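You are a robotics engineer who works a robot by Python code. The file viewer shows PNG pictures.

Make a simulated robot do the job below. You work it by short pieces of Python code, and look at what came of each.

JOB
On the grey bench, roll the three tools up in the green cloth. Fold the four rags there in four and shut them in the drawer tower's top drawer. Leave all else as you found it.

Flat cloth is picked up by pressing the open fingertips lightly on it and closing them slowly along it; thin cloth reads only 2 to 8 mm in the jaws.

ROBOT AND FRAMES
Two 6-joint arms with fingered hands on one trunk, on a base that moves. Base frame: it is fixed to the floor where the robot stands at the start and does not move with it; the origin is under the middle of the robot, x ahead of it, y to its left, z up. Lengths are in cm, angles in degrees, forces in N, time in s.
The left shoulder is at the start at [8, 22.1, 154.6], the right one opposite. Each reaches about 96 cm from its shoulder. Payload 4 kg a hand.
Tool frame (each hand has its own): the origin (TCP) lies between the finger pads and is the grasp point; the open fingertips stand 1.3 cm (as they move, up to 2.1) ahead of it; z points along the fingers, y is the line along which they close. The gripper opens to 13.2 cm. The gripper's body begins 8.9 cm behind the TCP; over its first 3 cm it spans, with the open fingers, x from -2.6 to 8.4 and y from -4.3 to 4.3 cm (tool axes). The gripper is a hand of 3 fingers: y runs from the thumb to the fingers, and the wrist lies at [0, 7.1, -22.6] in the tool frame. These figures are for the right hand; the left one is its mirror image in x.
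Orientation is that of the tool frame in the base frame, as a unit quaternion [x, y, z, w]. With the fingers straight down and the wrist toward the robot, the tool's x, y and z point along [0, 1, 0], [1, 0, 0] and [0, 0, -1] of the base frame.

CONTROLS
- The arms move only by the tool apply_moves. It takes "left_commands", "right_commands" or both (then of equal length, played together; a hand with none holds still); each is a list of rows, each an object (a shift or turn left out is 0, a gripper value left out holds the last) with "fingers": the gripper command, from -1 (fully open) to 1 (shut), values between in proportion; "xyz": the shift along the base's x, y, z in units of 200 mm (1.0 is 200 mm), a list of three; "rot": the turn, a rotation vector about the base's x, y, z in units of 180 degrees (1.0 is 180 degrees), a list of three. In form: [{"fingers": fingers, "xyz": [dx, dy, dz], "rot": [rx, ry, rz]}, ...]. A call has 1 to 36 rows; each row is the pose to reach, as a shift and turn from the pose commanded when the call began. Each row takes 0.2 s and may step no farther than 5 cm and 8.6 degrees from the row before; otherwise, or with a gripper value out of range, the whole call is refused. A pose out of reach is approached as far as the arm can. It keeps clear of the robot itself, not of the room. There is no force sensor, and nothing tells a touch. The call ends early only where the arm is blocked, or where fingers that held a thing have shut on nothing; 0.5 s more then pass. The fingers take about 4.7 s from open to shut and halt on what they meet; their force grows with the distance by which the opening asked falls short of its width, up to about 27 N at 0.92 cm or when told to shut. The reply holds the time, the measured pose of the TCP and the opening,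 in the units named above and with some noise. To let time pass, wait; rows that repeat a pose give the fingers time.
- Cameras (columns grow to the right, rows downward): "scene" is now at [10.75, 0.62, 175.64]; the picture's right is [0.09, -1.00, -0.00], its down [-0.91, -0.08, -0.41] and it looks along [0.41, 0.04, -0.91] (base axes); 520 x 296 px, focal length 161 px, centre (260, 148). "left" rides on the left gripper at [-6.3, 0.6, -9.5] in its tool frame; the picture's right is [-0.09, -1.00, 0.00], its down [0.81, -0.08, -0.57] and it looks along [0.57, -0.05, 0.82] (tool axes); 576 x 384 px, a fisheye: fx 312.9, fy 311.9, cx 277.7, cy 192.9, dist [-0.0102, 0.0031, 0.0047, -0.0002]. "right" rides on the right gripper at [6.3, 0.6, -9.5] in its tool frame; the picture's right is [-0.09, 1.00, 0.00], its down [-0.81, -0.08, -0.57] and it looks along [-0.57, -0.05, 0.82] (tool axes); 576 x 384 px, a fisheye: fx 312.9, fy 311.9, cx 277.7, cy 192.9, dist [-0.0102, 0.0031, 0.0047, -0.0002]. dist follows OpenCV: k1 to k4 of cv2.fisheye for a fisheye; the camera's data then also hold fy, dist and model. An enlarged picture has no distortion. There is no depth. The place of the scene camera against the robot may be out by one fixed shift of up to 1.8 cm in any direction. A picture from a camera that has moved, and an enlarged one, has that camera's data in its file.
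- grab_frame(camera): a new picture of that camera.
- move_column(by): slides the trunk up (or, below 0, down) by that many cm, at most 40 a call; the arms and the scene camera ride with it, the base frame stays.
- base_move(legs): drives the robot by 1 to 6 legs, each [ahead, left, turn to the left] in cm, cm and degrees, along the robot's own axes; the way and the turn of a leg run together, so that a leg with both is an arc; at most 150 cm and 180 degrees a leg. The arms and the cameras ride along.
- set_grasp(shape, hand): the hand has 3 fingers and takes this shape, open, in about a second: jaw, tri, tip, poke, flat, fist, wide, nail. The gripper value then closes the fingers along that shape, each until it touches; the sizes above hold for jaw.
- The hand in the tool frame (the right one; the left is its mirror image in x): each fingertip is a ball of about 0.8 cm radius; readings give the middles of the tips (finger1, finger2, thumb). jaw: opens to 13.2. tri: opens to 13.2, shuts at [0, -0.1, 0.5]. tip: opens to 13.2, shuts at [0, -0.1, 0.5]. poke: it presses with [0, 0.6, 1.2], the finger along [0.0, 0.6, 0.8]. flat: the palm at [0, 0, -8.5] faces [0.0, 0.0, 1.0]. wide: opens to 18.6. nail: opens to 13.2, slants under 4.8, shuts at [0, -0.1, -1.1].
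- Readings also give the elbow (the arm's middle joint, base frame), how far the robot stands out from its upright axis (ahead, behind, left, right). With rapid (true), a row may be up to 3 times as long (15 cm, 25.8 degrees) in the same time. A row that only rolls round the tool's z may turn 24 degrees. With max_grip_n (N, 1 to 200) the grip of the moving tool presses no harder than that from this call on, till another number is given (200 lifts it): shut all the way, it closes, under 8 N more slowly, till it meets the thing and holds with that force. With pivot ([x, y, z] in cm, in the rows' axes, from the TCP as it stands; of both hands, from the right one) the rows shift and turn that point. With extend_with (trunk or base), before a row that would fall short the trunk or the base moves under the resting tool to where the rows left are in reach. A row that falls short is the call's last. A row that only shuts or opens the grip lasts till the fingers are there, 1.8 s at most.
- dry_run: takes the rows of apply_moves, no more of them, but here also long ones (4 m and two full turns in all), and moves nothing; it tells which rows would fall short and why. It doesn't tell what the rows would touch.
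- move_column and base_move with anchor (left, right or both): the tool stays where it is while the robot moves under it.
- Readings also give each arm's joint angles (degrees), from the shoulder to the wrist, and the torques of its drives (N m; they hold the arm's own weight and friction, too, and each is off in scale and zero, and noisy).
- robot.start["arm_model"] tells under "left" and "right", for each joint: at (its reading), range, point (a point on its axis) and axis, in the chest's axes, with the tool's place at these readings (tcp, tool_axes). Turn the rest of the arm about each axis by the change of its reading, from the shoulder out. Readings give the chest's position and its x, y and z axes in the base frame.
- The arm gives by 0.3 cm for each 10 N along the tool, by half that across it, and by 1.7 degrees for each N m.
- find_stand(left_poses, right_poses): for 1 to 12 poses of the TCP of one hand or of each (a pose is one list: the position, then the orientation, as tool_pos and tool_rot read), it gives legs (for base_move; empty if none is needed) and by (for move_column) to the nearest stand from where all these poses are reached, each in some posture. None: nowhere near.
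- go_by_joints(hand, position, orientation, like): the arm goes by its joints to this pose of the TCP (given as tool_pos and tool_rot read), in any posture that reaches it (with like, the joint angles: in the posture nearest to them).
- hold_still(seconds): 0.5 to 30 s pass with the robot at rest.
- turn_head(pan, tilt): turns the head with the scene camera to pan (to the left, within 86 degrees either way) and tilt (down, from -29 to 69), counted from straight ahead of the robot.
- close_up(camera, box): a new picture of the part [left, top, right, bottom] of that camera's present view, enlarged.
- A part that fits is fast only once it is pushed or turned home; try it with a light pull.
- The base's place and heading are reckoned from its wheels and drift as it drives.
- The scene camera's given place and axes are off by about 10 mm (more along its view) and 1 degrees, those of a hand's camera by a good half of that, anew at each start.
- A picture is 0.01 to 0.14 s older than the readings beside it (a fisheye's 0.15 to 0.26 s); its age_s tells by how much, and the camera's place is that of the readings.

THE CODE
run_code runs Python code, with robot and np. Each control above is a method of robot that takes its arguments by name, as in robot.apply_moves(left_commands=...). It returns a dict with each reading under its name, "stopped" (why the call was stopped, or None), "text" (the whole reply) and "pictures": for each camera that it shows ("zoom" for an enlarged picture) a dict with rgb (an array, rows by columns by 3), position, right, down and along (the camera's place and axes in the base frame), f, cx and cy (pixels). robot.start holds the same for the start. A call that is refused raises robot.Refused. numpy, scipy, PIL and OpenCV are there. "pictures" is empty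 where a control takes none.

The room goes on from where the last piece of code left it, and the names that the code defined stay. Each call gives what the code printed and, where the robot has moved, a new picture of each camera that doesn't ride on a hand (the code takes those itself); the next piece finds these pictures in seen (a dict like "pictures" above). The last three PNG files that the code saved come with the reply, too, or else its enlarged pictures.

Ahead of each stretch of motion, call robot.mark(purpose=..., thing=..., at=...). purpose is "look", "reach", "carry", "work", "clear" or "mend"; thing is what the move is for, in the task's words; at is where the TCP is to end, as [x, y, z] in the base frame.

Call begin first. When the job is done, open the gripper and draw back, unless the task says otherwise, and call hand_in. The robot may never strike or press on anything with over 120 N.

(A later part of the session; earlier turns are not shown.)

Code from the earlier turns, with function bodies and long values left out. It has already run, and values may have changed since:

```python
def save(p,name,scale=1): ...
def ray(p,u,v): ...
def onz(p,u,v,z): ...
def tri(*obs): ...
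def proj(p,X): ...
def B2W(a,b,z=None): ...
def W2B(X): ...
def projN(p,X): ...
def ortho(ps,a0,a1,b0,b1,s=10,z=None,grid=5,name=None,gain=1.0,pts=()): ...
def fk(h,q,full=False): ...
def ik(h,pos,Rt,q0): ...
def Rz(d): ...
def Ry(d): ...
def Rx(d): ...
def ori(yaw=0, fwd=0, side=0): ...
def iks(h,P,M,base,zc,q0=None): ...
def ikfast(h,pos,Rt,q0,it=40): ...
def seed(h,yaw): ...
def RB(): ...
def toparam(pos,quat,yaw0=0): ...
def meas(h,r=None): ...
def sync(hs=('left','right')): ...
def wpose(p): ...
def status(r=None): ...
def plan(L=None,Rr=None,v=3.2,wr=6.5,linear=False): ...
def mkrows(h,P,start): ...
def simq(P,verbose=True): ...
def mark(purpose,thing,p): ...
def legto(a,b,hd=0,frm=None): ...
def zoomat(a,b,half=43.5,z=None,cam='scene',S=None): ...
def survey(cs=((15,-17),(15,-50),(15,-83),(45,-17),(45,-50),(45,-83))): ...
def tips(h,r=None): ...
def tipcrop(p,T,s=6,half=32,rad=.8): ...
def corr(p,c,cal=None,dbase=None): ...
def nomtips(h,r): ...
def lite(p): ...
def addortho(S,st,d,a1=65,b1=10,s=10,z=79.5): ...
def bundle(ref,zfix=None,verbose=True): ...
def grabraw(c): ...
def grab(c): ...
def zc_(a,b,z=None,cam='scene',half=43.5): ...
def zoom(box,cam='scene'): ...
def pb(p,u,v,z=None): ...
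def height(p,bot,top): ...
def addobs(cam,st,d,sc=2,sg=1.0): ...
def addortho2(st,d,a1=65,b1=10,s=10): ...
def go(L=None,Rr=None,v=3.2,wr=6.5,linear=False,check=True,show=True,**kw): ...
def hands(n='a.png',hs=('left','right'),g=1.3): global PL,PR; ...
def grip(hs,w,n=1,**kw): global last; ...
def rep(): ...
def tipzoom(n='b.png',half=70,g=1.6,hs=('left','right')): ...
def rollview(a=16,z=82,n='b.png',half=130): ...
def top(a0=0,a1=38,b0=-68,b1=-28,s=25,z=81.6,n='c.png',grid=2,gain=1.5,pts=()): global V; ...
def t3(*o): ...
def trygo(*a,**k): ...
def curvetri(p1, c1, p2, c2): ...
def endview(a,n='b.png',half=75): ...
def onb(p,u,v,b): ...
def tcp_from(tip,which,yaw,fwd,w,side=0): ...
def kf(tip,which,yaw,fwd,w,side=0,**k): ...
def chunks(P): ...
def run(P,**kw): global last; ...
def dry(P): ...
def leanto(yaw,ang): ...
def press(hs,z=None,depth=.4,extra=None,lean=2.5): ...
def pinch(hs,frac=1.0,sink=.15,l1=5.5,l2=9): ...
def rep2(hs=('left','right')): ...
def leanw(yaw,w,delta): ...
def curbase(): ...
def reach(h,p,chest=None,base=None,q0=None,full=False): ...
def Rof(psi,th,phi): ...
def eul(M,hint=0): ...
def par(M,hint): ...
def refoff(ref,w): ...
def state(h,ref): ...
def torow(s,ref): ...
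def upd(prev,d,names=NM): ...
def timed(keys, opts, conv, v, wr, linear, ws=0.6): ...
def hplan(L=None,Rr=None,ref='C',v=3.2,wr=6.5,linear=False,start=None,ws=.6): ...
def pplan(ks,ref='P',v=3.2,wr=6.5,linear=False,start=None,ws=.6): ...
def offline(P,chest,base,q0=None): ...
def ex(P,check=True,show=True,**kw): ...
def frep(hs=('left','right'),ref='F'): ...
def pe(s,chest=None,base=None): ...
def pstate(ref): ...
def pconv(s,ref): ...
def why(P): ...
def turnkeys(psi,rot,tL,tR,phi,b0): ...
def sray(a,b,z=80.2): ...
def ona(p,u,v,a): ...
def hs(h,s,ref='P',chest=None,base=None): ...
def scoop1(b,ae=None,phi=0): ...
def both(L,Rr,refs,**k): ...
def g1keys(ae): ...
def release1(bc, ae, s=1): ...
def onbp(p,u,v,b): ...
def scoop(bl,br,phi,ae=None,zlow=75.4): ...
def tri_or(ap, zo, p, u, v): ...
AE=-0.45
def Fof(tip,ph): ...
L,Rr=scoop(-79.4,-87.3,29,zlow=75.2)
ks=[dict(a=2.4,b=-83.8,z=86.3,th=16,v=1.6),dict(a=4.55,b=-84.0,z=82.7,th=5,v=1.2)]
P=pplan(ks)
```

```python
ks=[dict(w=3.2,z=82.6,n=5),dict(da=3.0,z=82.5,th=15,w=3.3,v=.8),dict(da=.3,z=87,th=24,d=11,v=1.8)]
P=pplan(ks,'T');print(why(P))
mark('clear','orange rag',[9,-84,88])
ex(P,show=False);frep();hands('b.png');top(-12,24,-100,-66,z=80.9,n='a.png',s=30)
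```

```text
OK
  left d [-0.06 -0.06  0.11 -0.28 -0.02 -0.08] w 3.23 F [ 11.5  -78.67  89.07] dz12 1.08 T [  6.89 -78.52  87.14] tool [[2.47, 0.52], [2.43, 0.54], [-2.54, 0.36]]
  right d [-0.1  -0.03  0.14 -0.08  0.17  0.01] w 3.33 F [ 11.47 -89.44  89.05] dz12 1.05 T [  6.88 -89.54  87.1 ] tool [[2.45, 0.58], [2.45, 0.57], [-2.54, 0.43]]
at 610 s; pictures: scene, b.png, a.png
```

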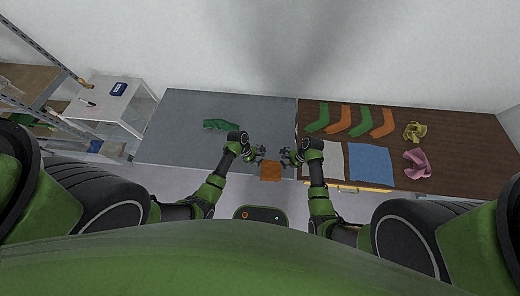

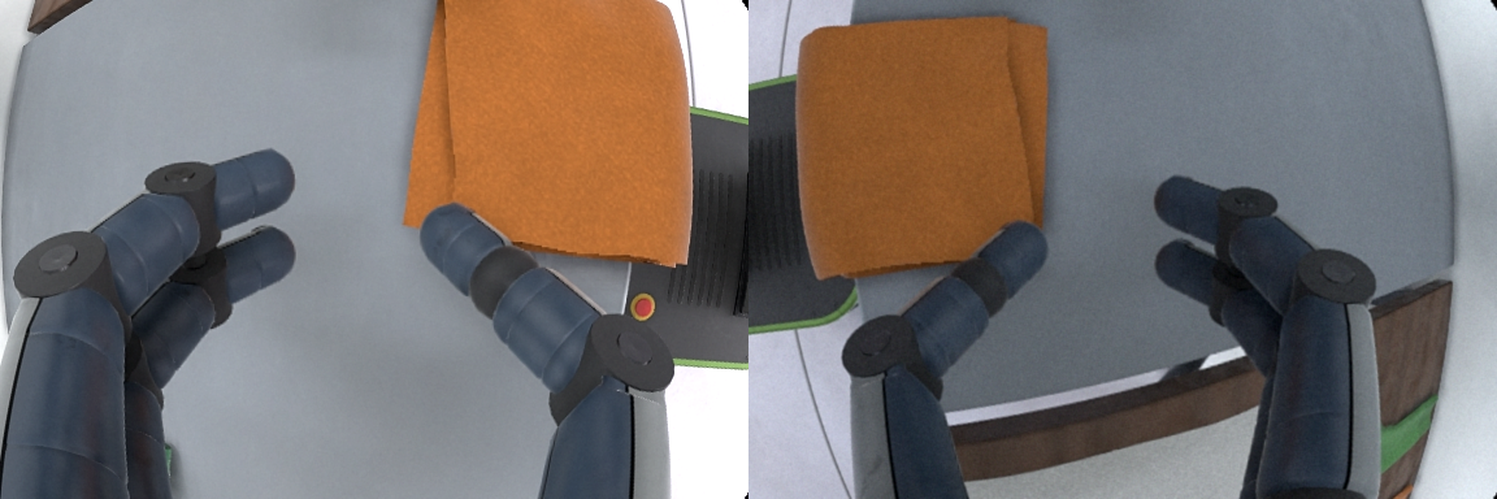

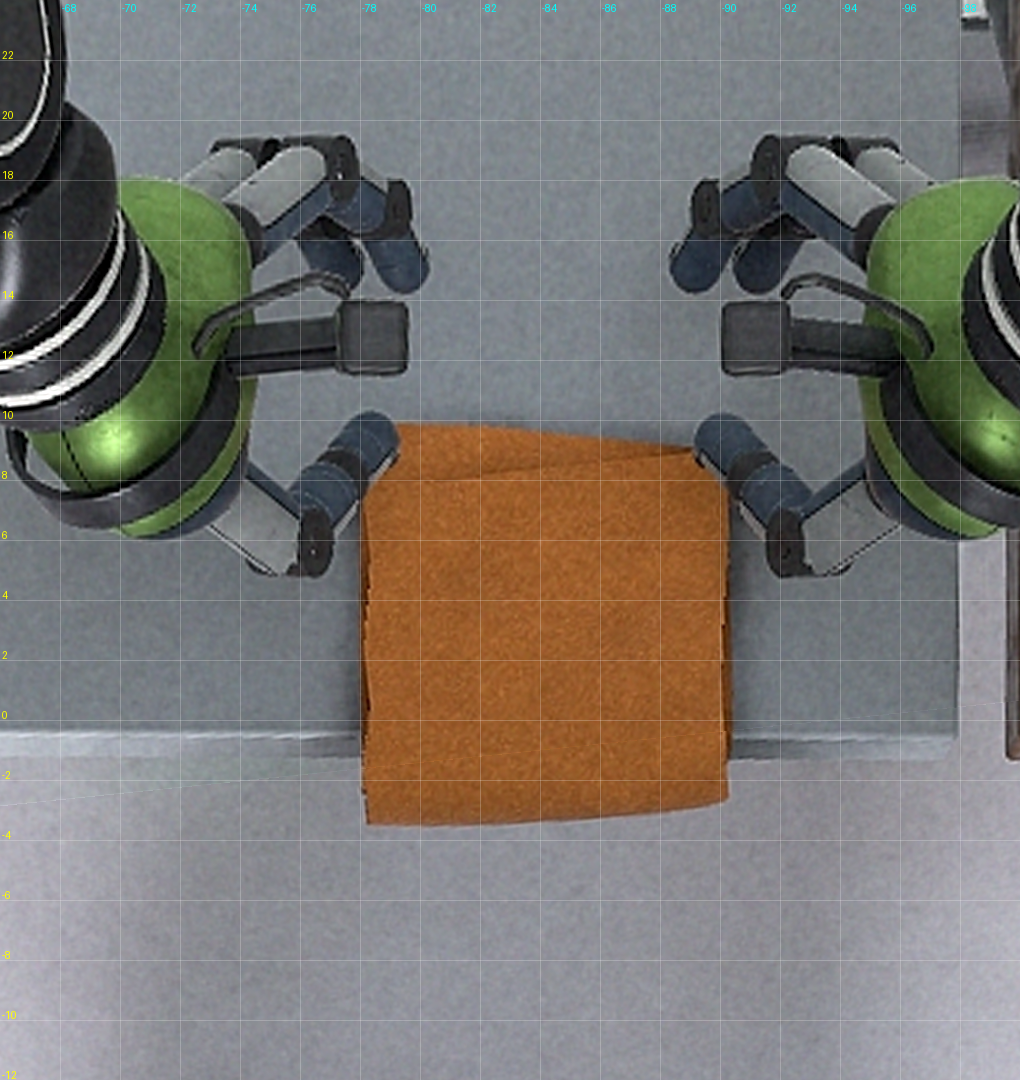

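```python
L=[dict(a=0,b=-80.5,z=87.6,th=40,phi=-15,w=4.3),dict(a=AE-5.8,b=-83.6,z=82,th=58,phi=0,w=5.5),dict(a=AE-4.6,b=-84.1,z=77.2,w=5.6,th=62,v=2),dict(a=AE-1.5,z=77.3,w=5.3,v=1.4),dict(a=AE-1.3,z=79.3,w=3.3,v=1.2),dict(z=80.1,w=1.9),dict(w=0,n=6)]
Rr=[dict(a=8,b=-99,z=92,th=30,phi=14,w=3.6),dict(a=8.5,b=-107,z=95.5,th=36,phi=0,w=4)]+[dict(a=8.5)]*5
P=hplan(L,Rr,'T');print(why(P));simq(P)
mark('reach','orange rag',[AE-.7,-84.1,81])
ex(P,show=False);frep(('left',));hands('b.png',('left',));top(-12,24,-100,-66,z=80.9,n='a.png',s=30)
```

```text
OK
left rows 27 ik err 0.02 min [-74. -19.  76. -24. -97.   5.] max [-19.  -6. 107.  23. -60.  84.] end [-70. -10.  77. -24. -62.  80.]
right rows 27 ik err 0.01 min [  -1.  -10.   96.   -1. -111.   -9.] max [   9.   -5.  116.   20. -107.   -8.] end [   9.  -10.  116.   -1. -109.   -8.]
  left d [-0.01 -0.06  0.12  0.17 -0.11  0.08] w 1.28 F [ -1.12 -84.14  81.79] dz12 0.03 T [ -2.14 -84.19  80.74] tool [[0.82, 0.25], [0.76, 0.2], [-0.62, -0.18]]
at 616 s; pictures: scene, b.png, a.png
```

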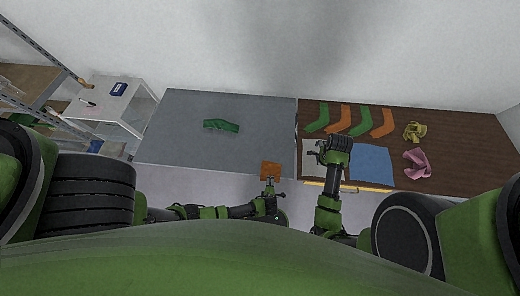

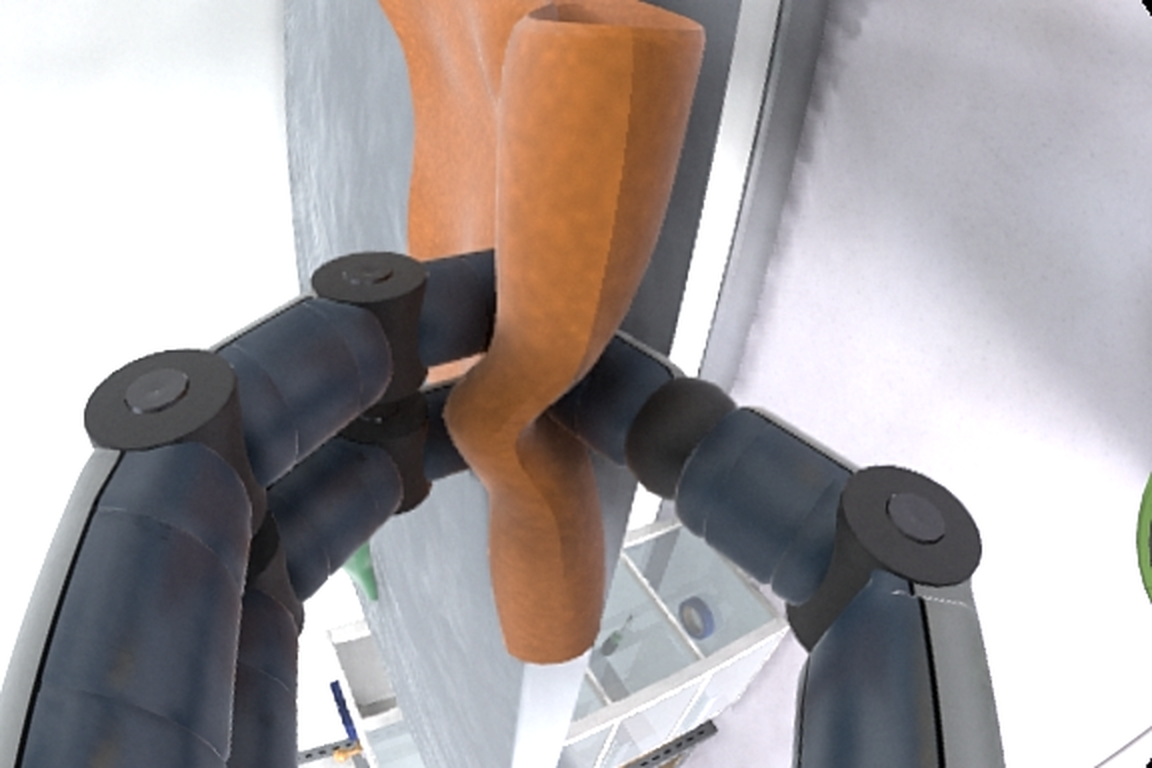

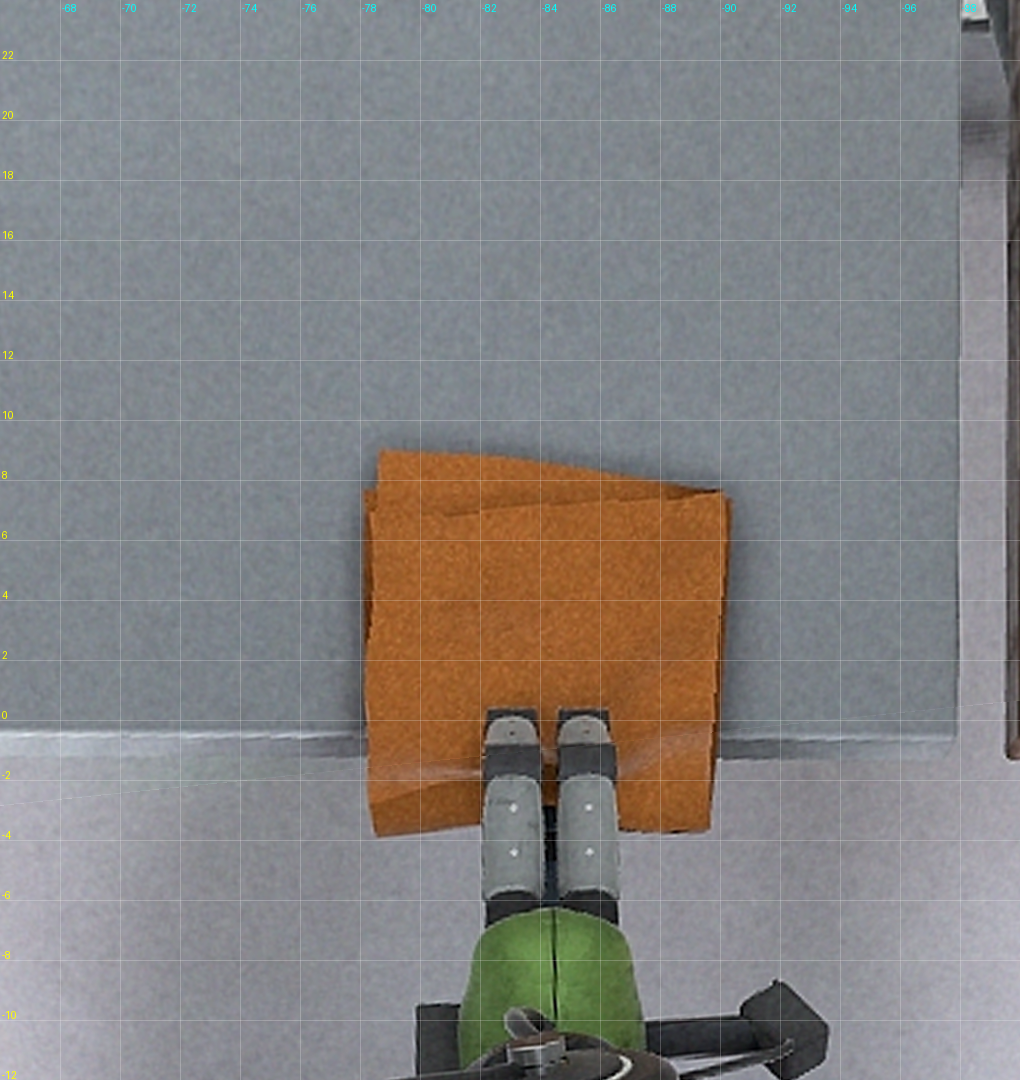

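```python
L=[dict(a=-.6,z=84,th=56,v=1.5),dict(a=4,b=-82,z=91.5,psi=15,th=44,v=2.4),dict(a=8.8,b=-75.5,z=99,psi=55,th=36),dict(a=10.1,b=-70,z=103.5,psi=90,th=27,phi=-6)]
P=hplan(L,None,'P');print(why(P));simq(P)
mark('carry','orange rag',[11.5,44.5,103.5])
ex(P,show=False);frep(('left',));hands('b.png',('left',));top(20,42,-68,-30,z=82,n='a.png',s=30)
```

```text
OK
left rows 20 ik err 0.00 min [ -68.  -12.   80.  -21. -109.   64.] max [-24.   5. 112.  11. -64. 114.] end [ -24.    5.  112.   11. -107.  114.]
  left d [-0.09 -0.04  0.04  0.08  0.04  0.1 ] w 1.08 F [  9.96 -69.48 104.05] dz12 0.07 T [  9.99 -70.76 103.81] tool [[0.67, 0.31], [0.78, 0.19], [-0.52, -0.12]]
at 622 s; pictures: scene, b.png, a.png
```

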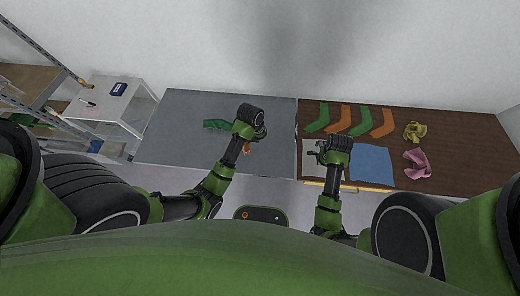

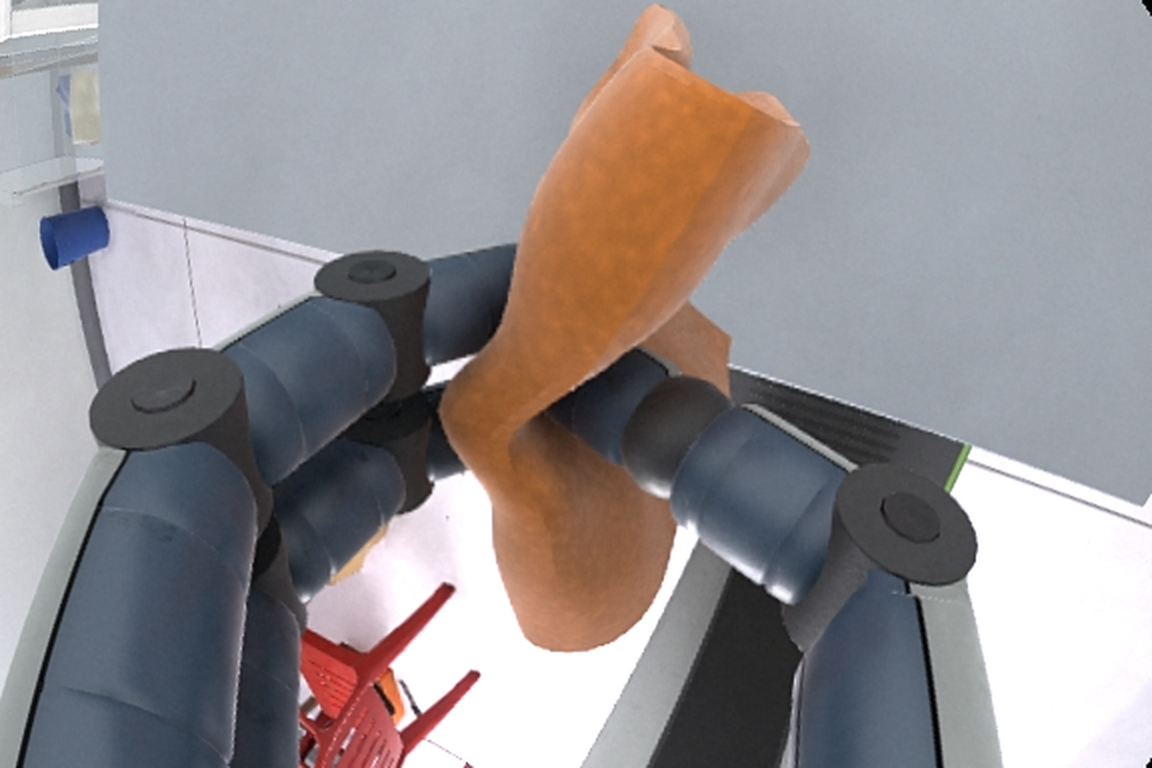

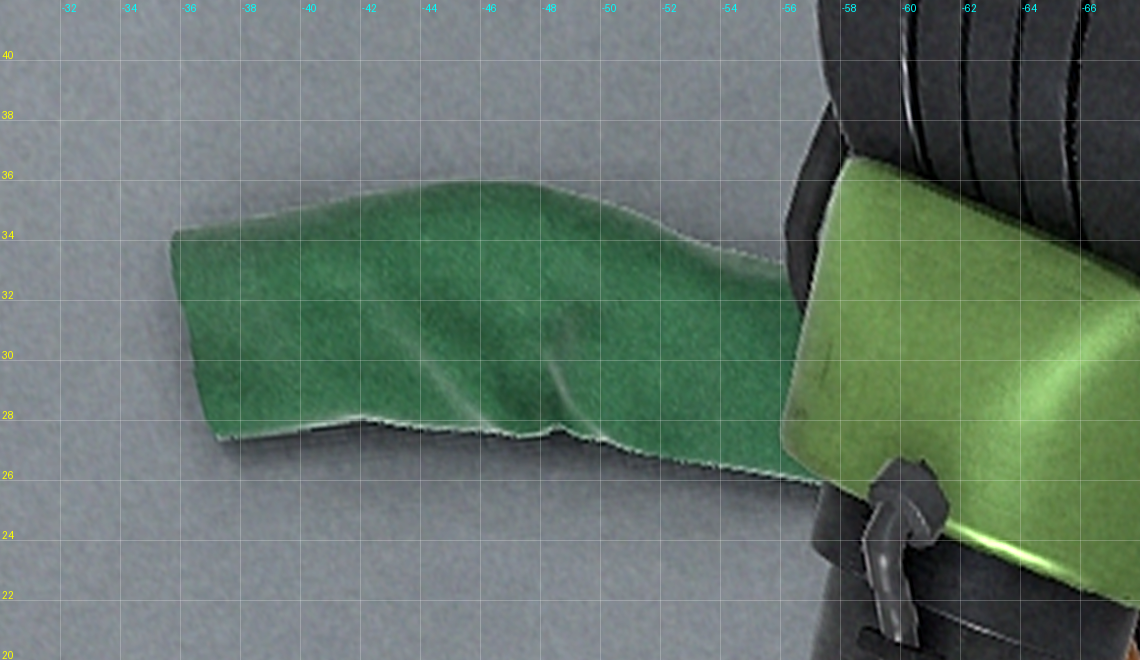

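```python
last=robot.base_move(legs=[legto(-34.4,35.0)]);sync();print(last['stopped'])
last=robot.move_column(by=-7);sync();status();frep(('left',))
top(-8,34,10,58,z=86.5,n='a.png',s=22);top(-2,26,14,54,z=67.5,n='c.png',s=28);hands('b.png',('left',))
```

```text
None
left at [11.21 43.86 97.05 89.76  6.23 27.05] cmd [11.21 43.86 97.05 89.76  6.23 27.05] w 1.08 q [-24, 4, 113, 10, -107, 115]
right at [11.59  7.11 90.72 -0.26 36.1  -0.09] cmd [11.59  7.11 90.72 -0.26 36.1  -0.09] w 3.93 q [9, -11, 116, 0, -110, -9]
t 629.7 base [-34.56  34.1 ] 0.1 chest z 145.11 stopped None
  left d [0. 0. 0. 0. 0. 0.] w 1.08 F [11.21 44.62 97.16] dz12 0.07 T [11.22 43.35 96.92] tool [[0.67, 0.31], [0.78, 0.19], [-0.52, -0.12]]
at 630 s; pictures: scene, a.png, c.png, b.png
```

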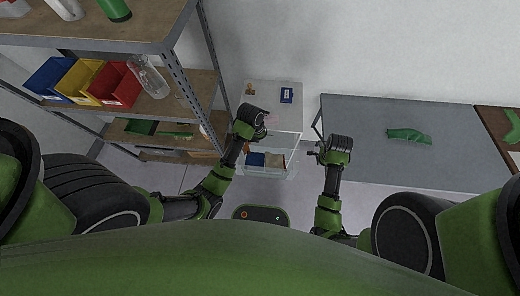

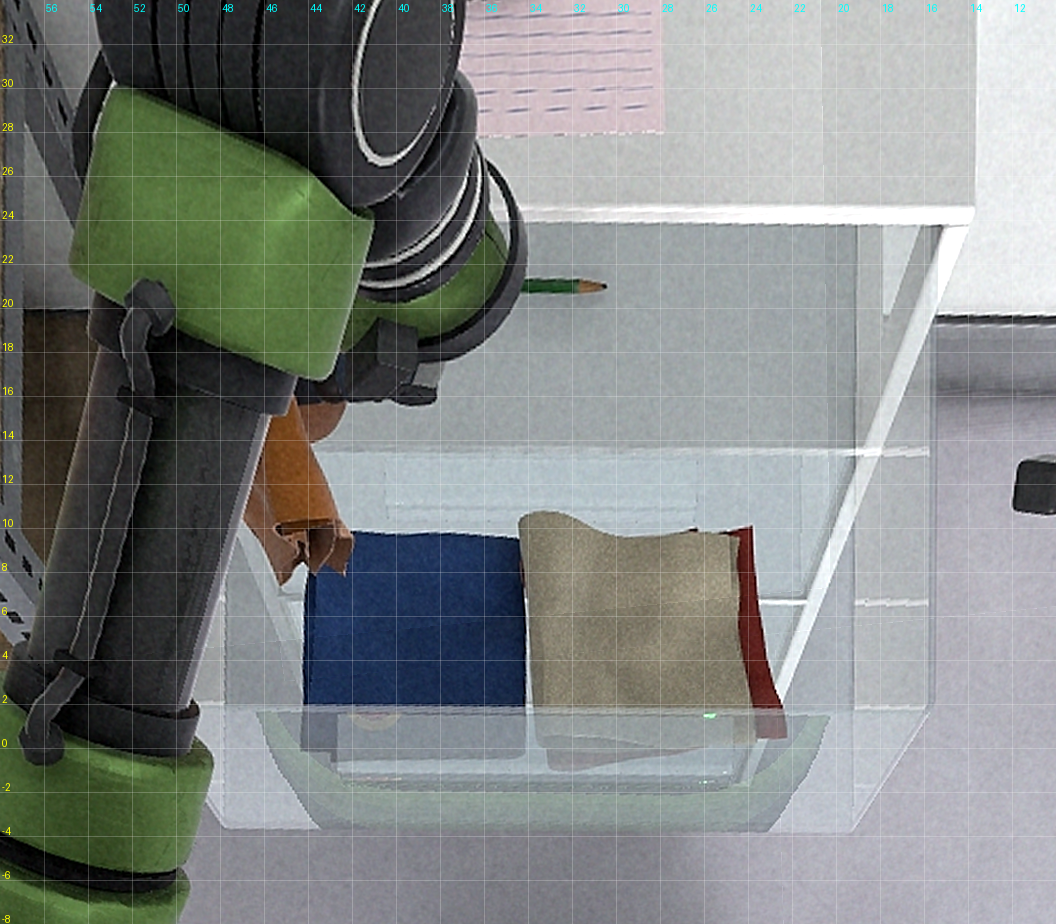

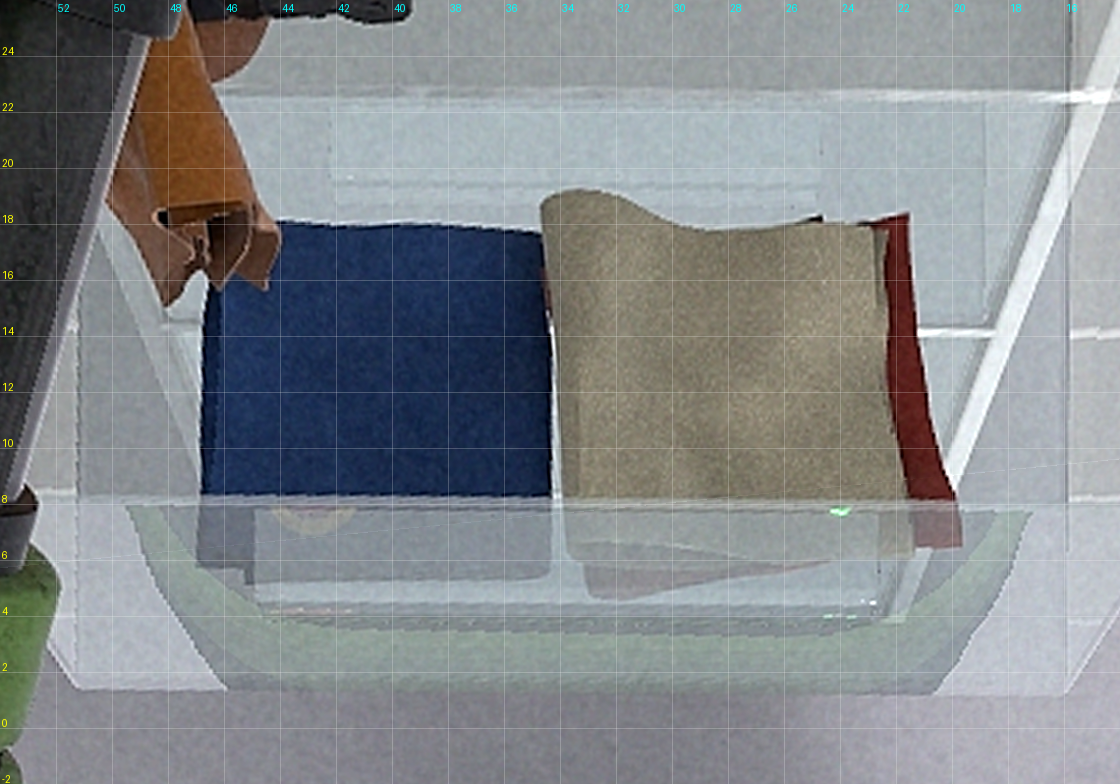

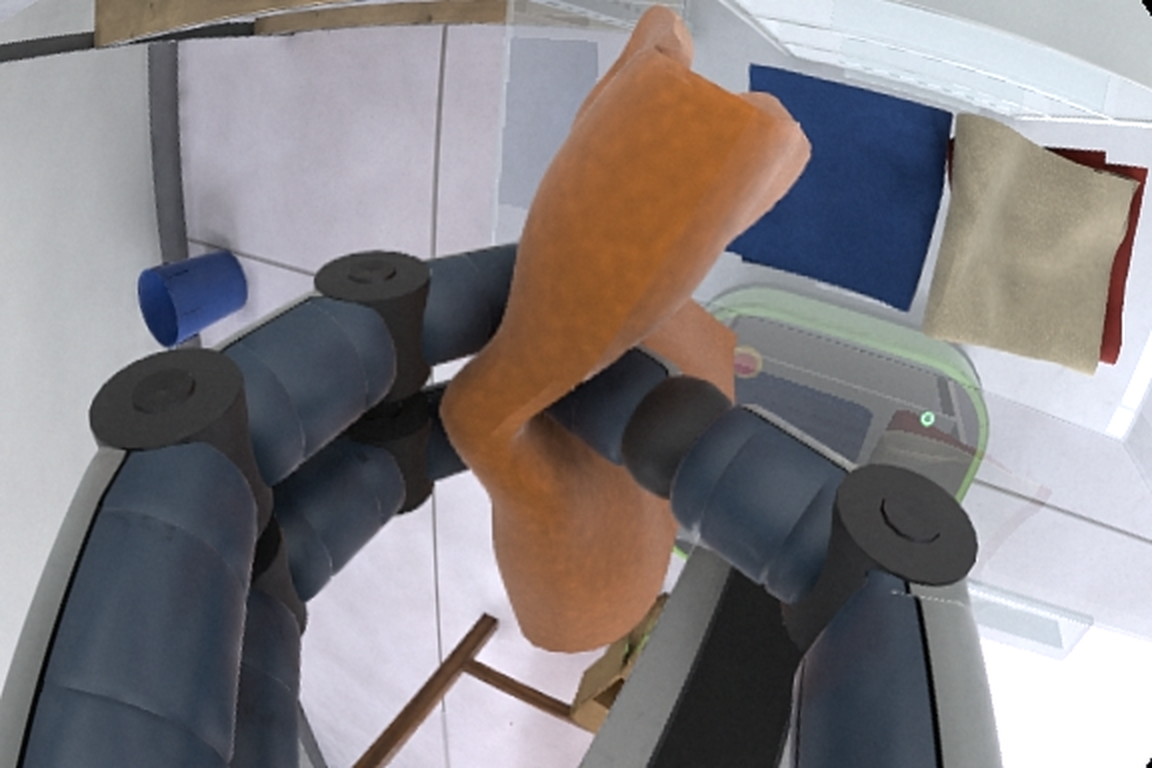

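```python
L=[dict(a=11.5,b=46.4,z=90,psi=90,th=26,phi=-3),dict(b=47.1,z=81.3,th=32,phi=0),dict(b=46.7,z=78.8,v=1.6),dict(b=44.3,z=76.4,th=34,v=1.5),dict(b=40.3,z=72.7,th=36,v=1.6)]
P=hplan(L,None,'P');print(why(P))
mark('carry','orange rag',[11.5,38,70.2])
ex(P,show=False);frep(('left',));hands('b.png',('left',));top(-2,26,26,56,z=68.5,n='a.png',s=30)
```

```text
OK
  left d [-0.07 -0.02 -0.01 -0.09 -0.08 -0.14] w 1.08 F [11.4  40.75 73.27] dz12 -0.17 T [11.45 39.53 72.84] tool [[0.67, 0.31], [0.78, 0.19], [-0.52, -0.12]]
at 634 s; pictures: scene, b.png, a.png
```

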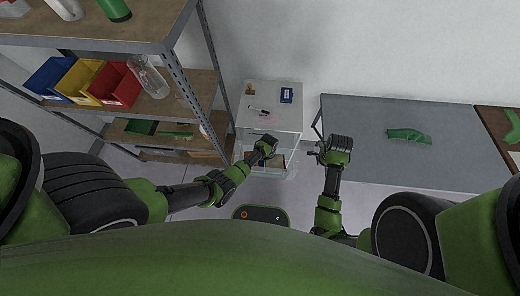

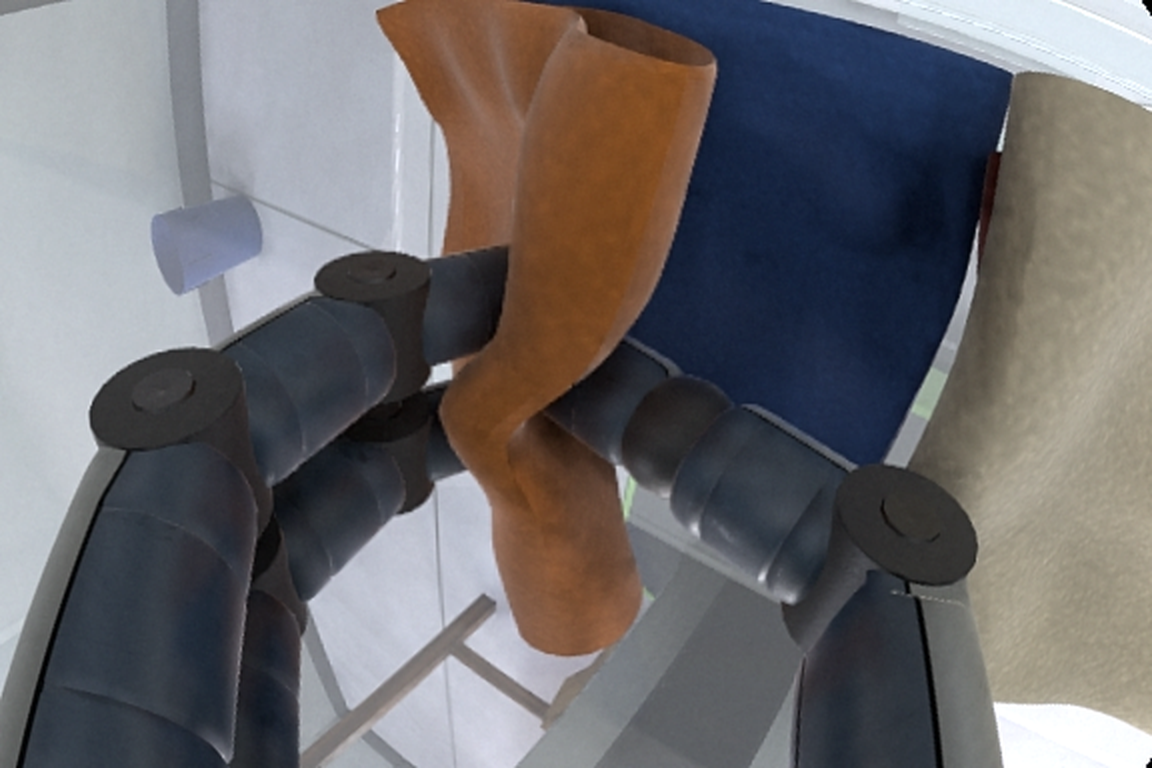

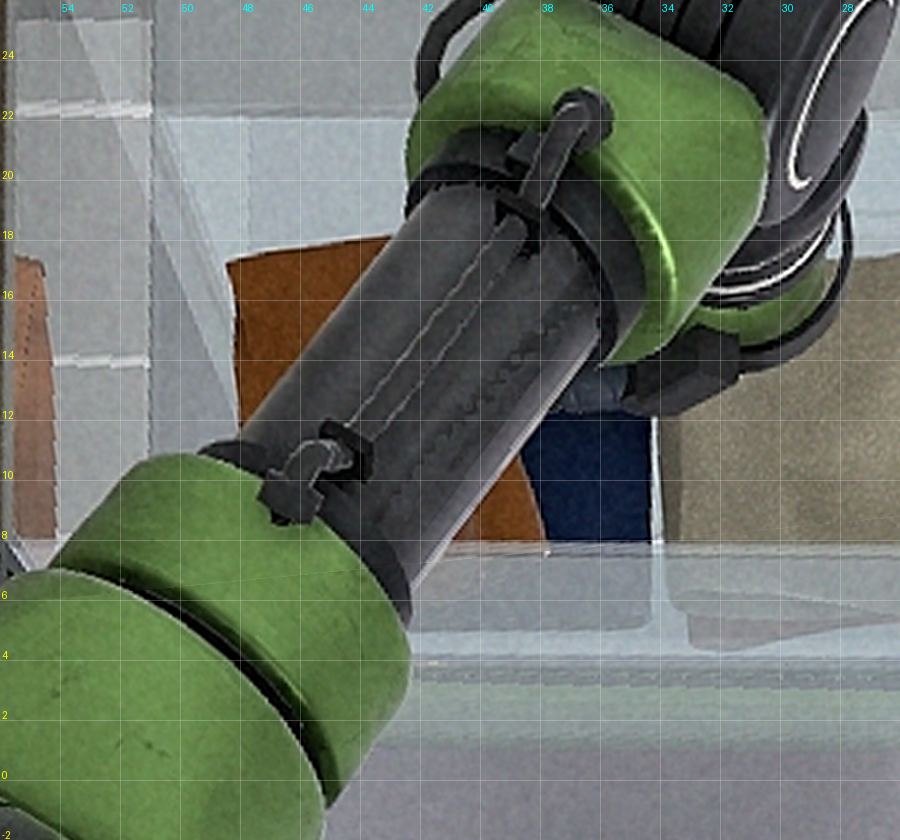

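```python
L=[dict(b=38.2,z=70.7,th=29,v=1.2)]
P=hplan(L,None,'P');print(why(P))
ex(P,show=False);frep(('left',));hands('c.png',('left',))
mark('clear','orange rag',[8,38,92])
L=[dict(z=70.3,w=3.2,th=28,n=5),dict(db=-3.0,z=71.4,w=3.6,v=1.1),dict(db=-.6,z=77,w=3.8),dict(a=9.5,b=38,z=89.5,th=38,psi=80,w=4)]
P=hplan(L,None,'T');print(why(P))
ex(P,show=False);frep(('left',));hands('b.png',('left',));top(-4,26,14,54,z=68.5,n='a.png',s=28)
```

```text
OK
  left d [-0.02  0.02 -0.08  0.15  0.12  0.06] w 1.08 F [11.45 38.75 71.14] dz12 -0.15 T [11.51 37.49 70.86] tool [[0.67, 0.31], [0.78, 0.19], [-0.52, -0.12]]
OK
  left d [-0.07 -0.04 -0.05 -0.11 -0.12  0.06] w 3.93 F [10.21 42.41 92.85] dz12 -0.11 T [ 9.44 37.94 89.5 ] tool [[2.67, 0.5], [2.83, 0.49], [-2.89, 0.34]]
at 639 s; pictures: scene, c.png, b.png, a.png
```

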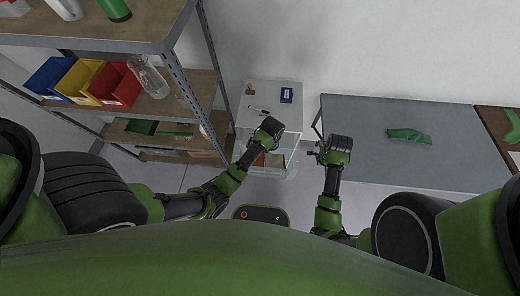

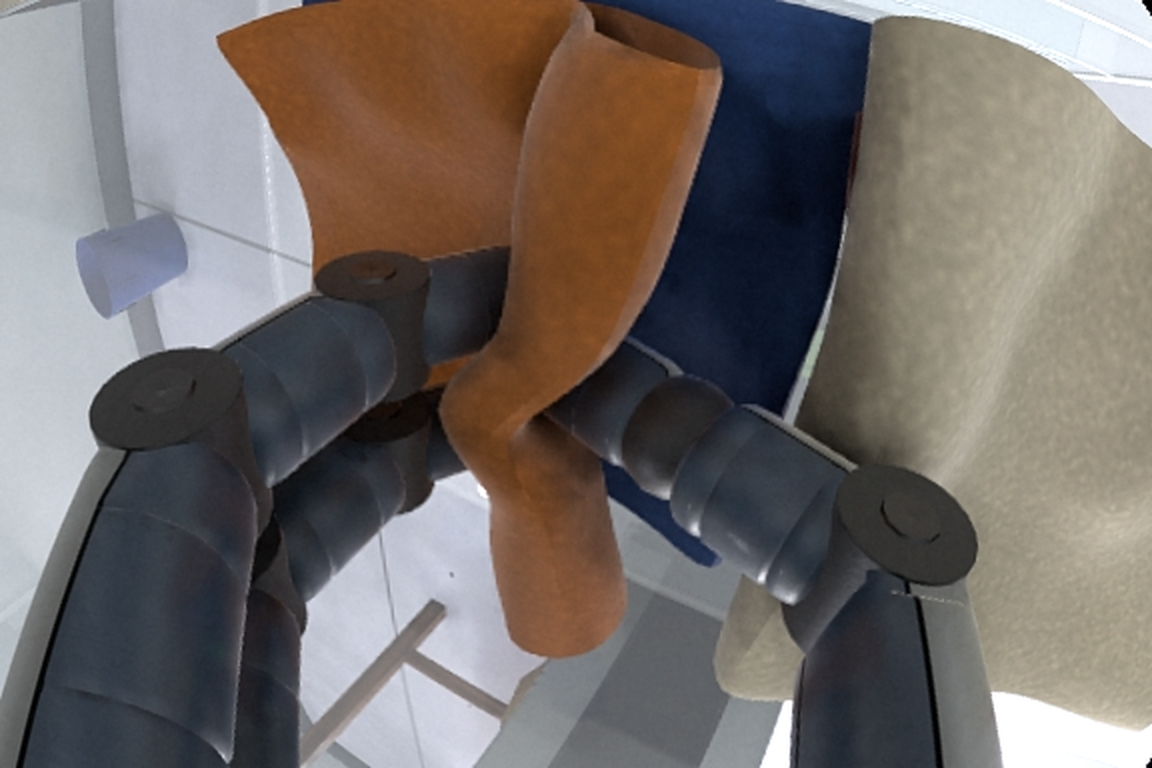

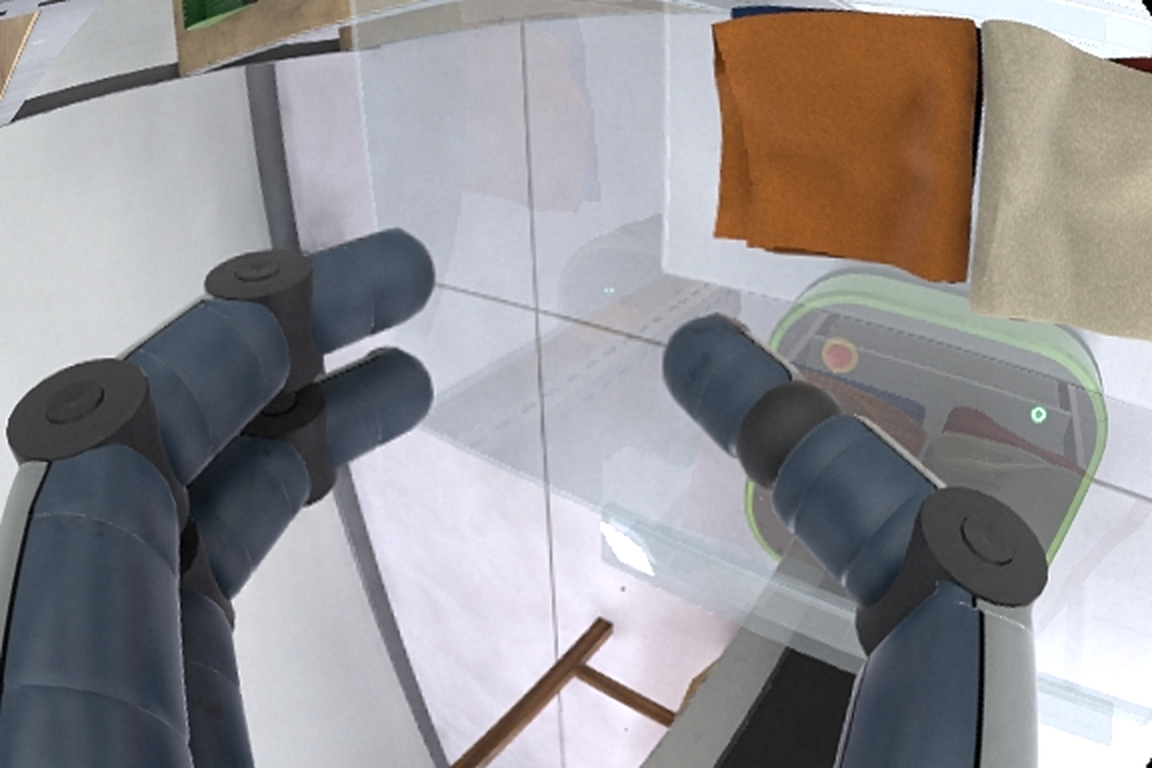

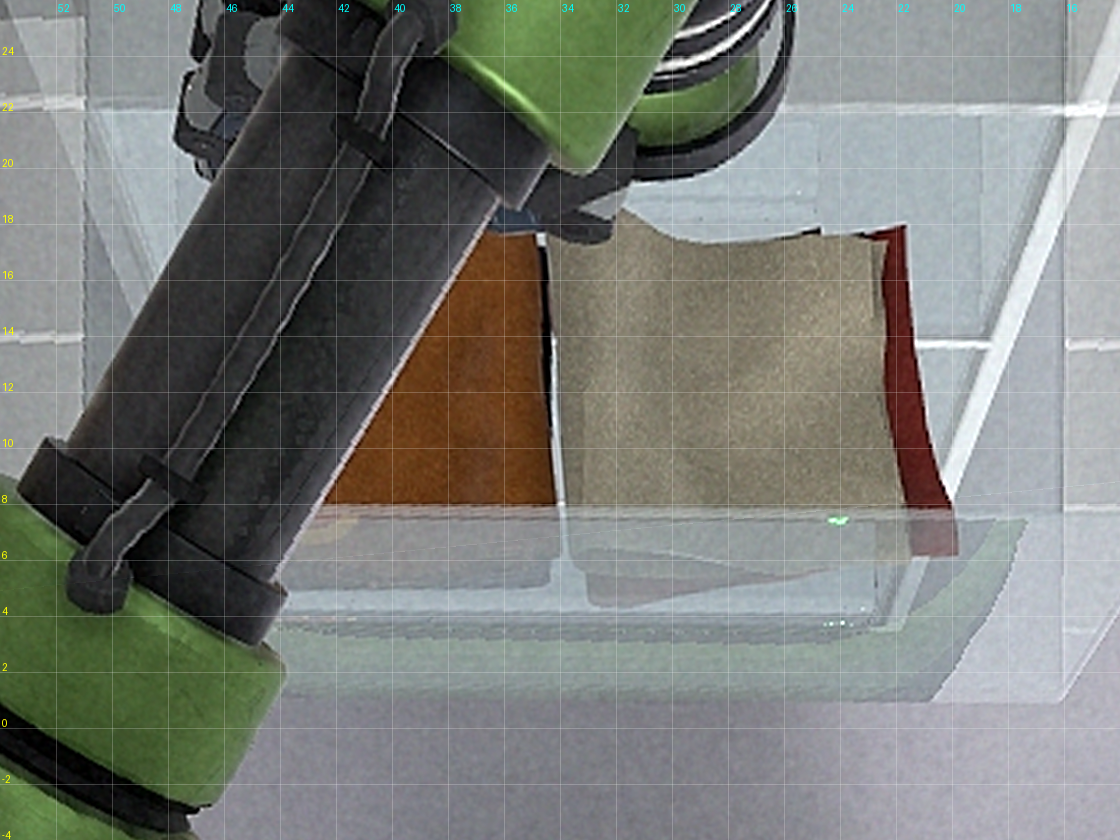

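```python
L=[dict(a=3.5,b=42,z=93,psi=38,th=46,w=2.5),dict(a=-3.6,b=40,z=90.5,psi=4,th=53,w=1.2),dict(a=-3.6,b=39.2,z=85.6,psi=0,th=55,v=2),dict(a=-1.7,b=39,z=85.0,v=1.0)]
P=hplan(L,None,'F');print(why(P));simq(P)
print([tuple((r[:3]+ori(*r[3:6])@refoff('T',r[6])).round(1).tolist()) for r in P['left']])
mark('reach','top drawer',[-2.5,39,84.5])
ex(P,show=False);frep(('left',));hands('b.png',('left',));top(-8,30,12,56,z=68.5,n='a.png',s=26)
```

```text
OK
left rows 19 ik err 0.02 min [ -66.  -30.  101.  -14. -106.   64.] max [-36.   5. 124.   1. -77. 110.] end [-61. -28. 112. -13. -77.  64.]
[(8.2, 38.3, 89.6), (7.0, 38.7, 89.6), (5.7, 39.0, 89.7), (4.5, 39.3, 89.8), (3.4, 39.6, 89.9), (2.2, 39.9, 90.0), (1.1, 40.2, 90.0), (-0.1, 40.4, 90.1), (-1.6, 40.5, 90.0), (-3.0, 40.4, 89.8), (-4.2, 40.3, 89.4), (-5.1, 40.1, 88.9), (-5.4, 39.9, 88.2), (-5.4, 39.6, 86.7), (-5.4, 39.4, 84.6), (-5.3, 39.2, 83.3), (-5.1, 39.1, 83.0), (-4.4, 39.0, 82.8), (-3.4, 39.0, 82.7)]
  left d [-0.08  0.06 -0.1   0.13 -0.3   0.3 ] w 1.13 F [-1.79 39.07 84.78] dz12 0.04 T [-3.54 39.1  82.62] tool [[1.33, 0.56], [1.26, 0.55], [-1.48, 0.37]]
at 643 s; pictures: scene, b.png, a.png
```

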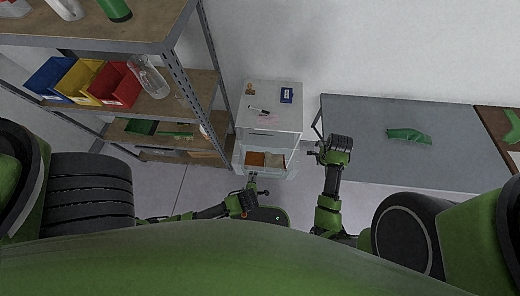

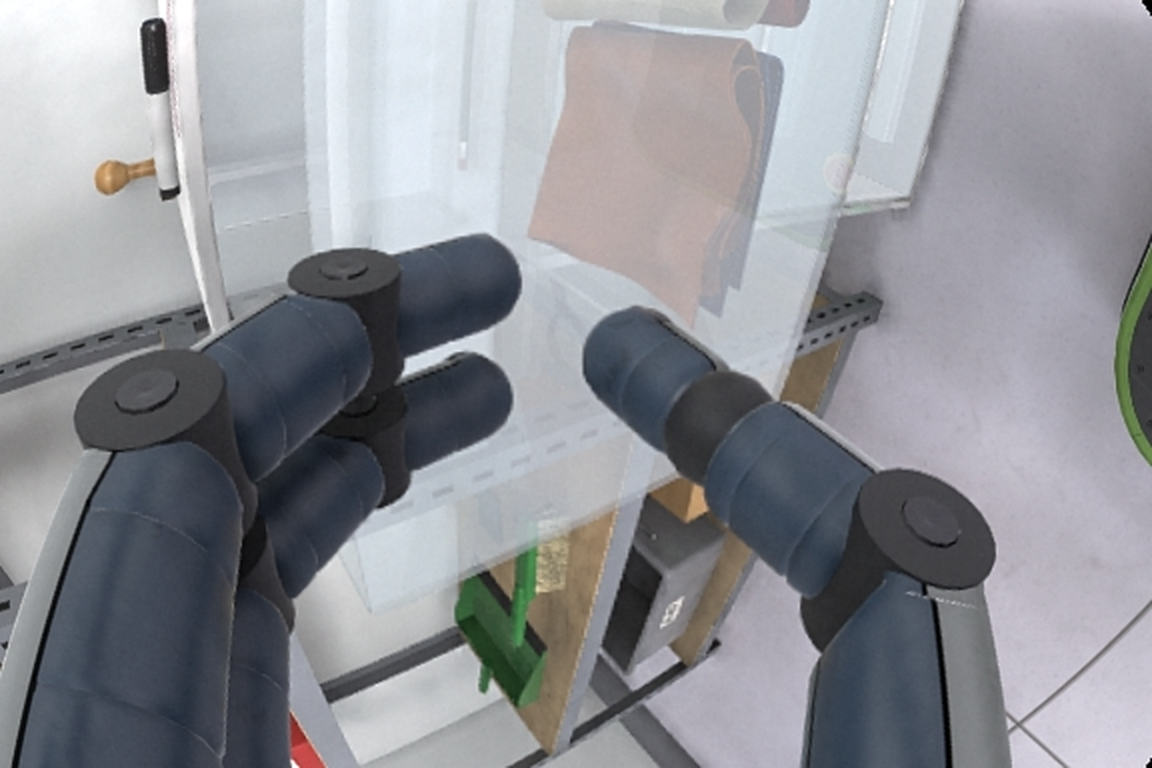

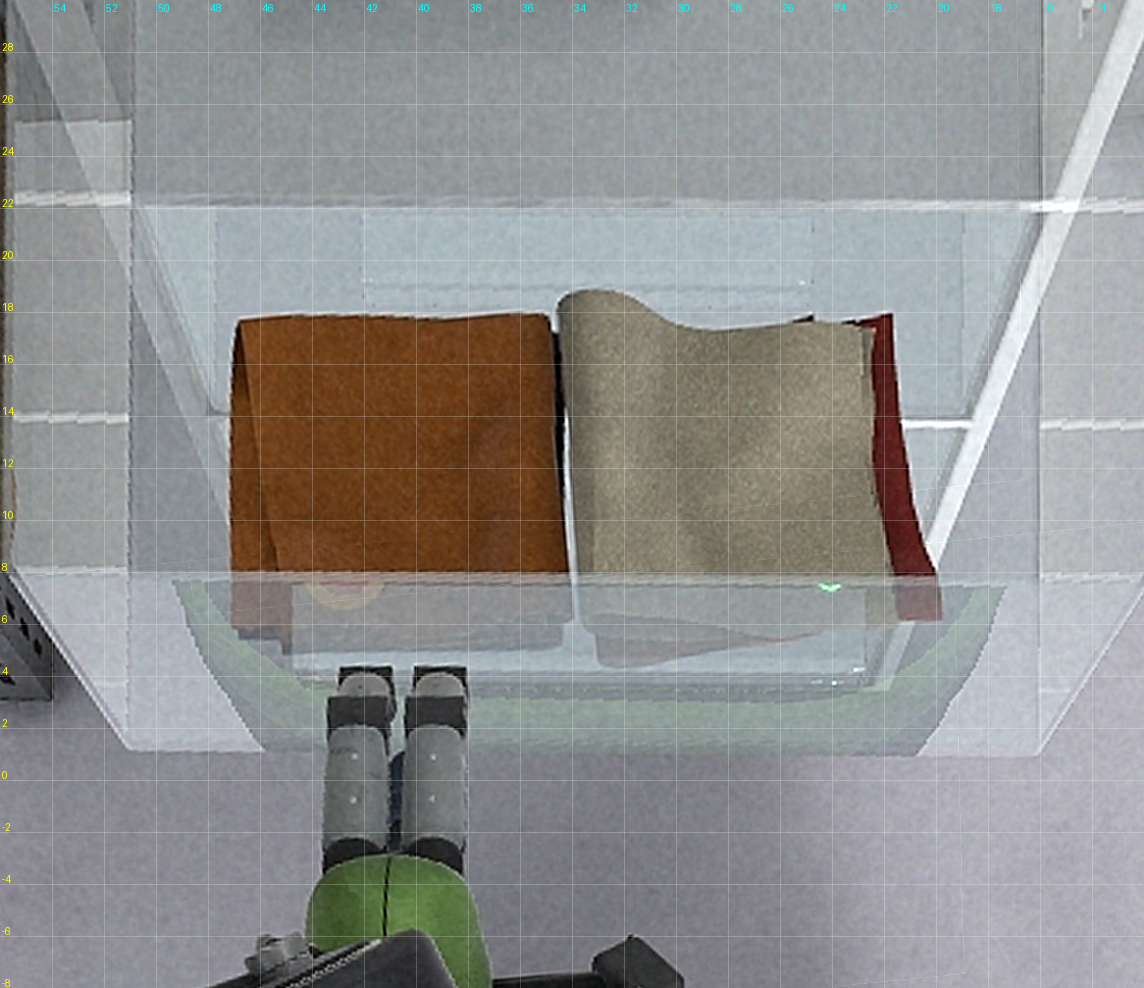

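```python
top(16,62,10,58,z=88,n='c.png',s=22)
L=[dict(a=0.5,z=85.0,th=56,v=.8),dict(a=15,b=38,th=64,v=1.7),dict(a=18.3,th=65,v=1.0)]
P=hplan(L,None,'F');print(why(P));simq(P)
mark('work','top drawer',[19.5,38,84.5])
ex(P,show=False);frep(('left',));hands('b.png',('left',));top(10,36,10,58,z=86.5,n='a.png',s=26,grid=1)
```

```text
OK
left rows 16 ik err 0.02 min [-60. -28.  92. -16. -77.  39.] max [-34.  -8. 112. -13. -63.  62.] end [-34.  -8.  92. -15. -63.  39.]
  left d [-0.1   0.01 -0.09 -0.05 -0.02 -0.15] w 1.27 F [18.22 38.   84.85] dz12 -0.07 T [16.87 38.04 82.35] tool [[1.33, 0.56], [1.39, 0.52], [-1.48, 0.37]]
at 647 s; pictures: scene, c.png, b.png, a.png
```

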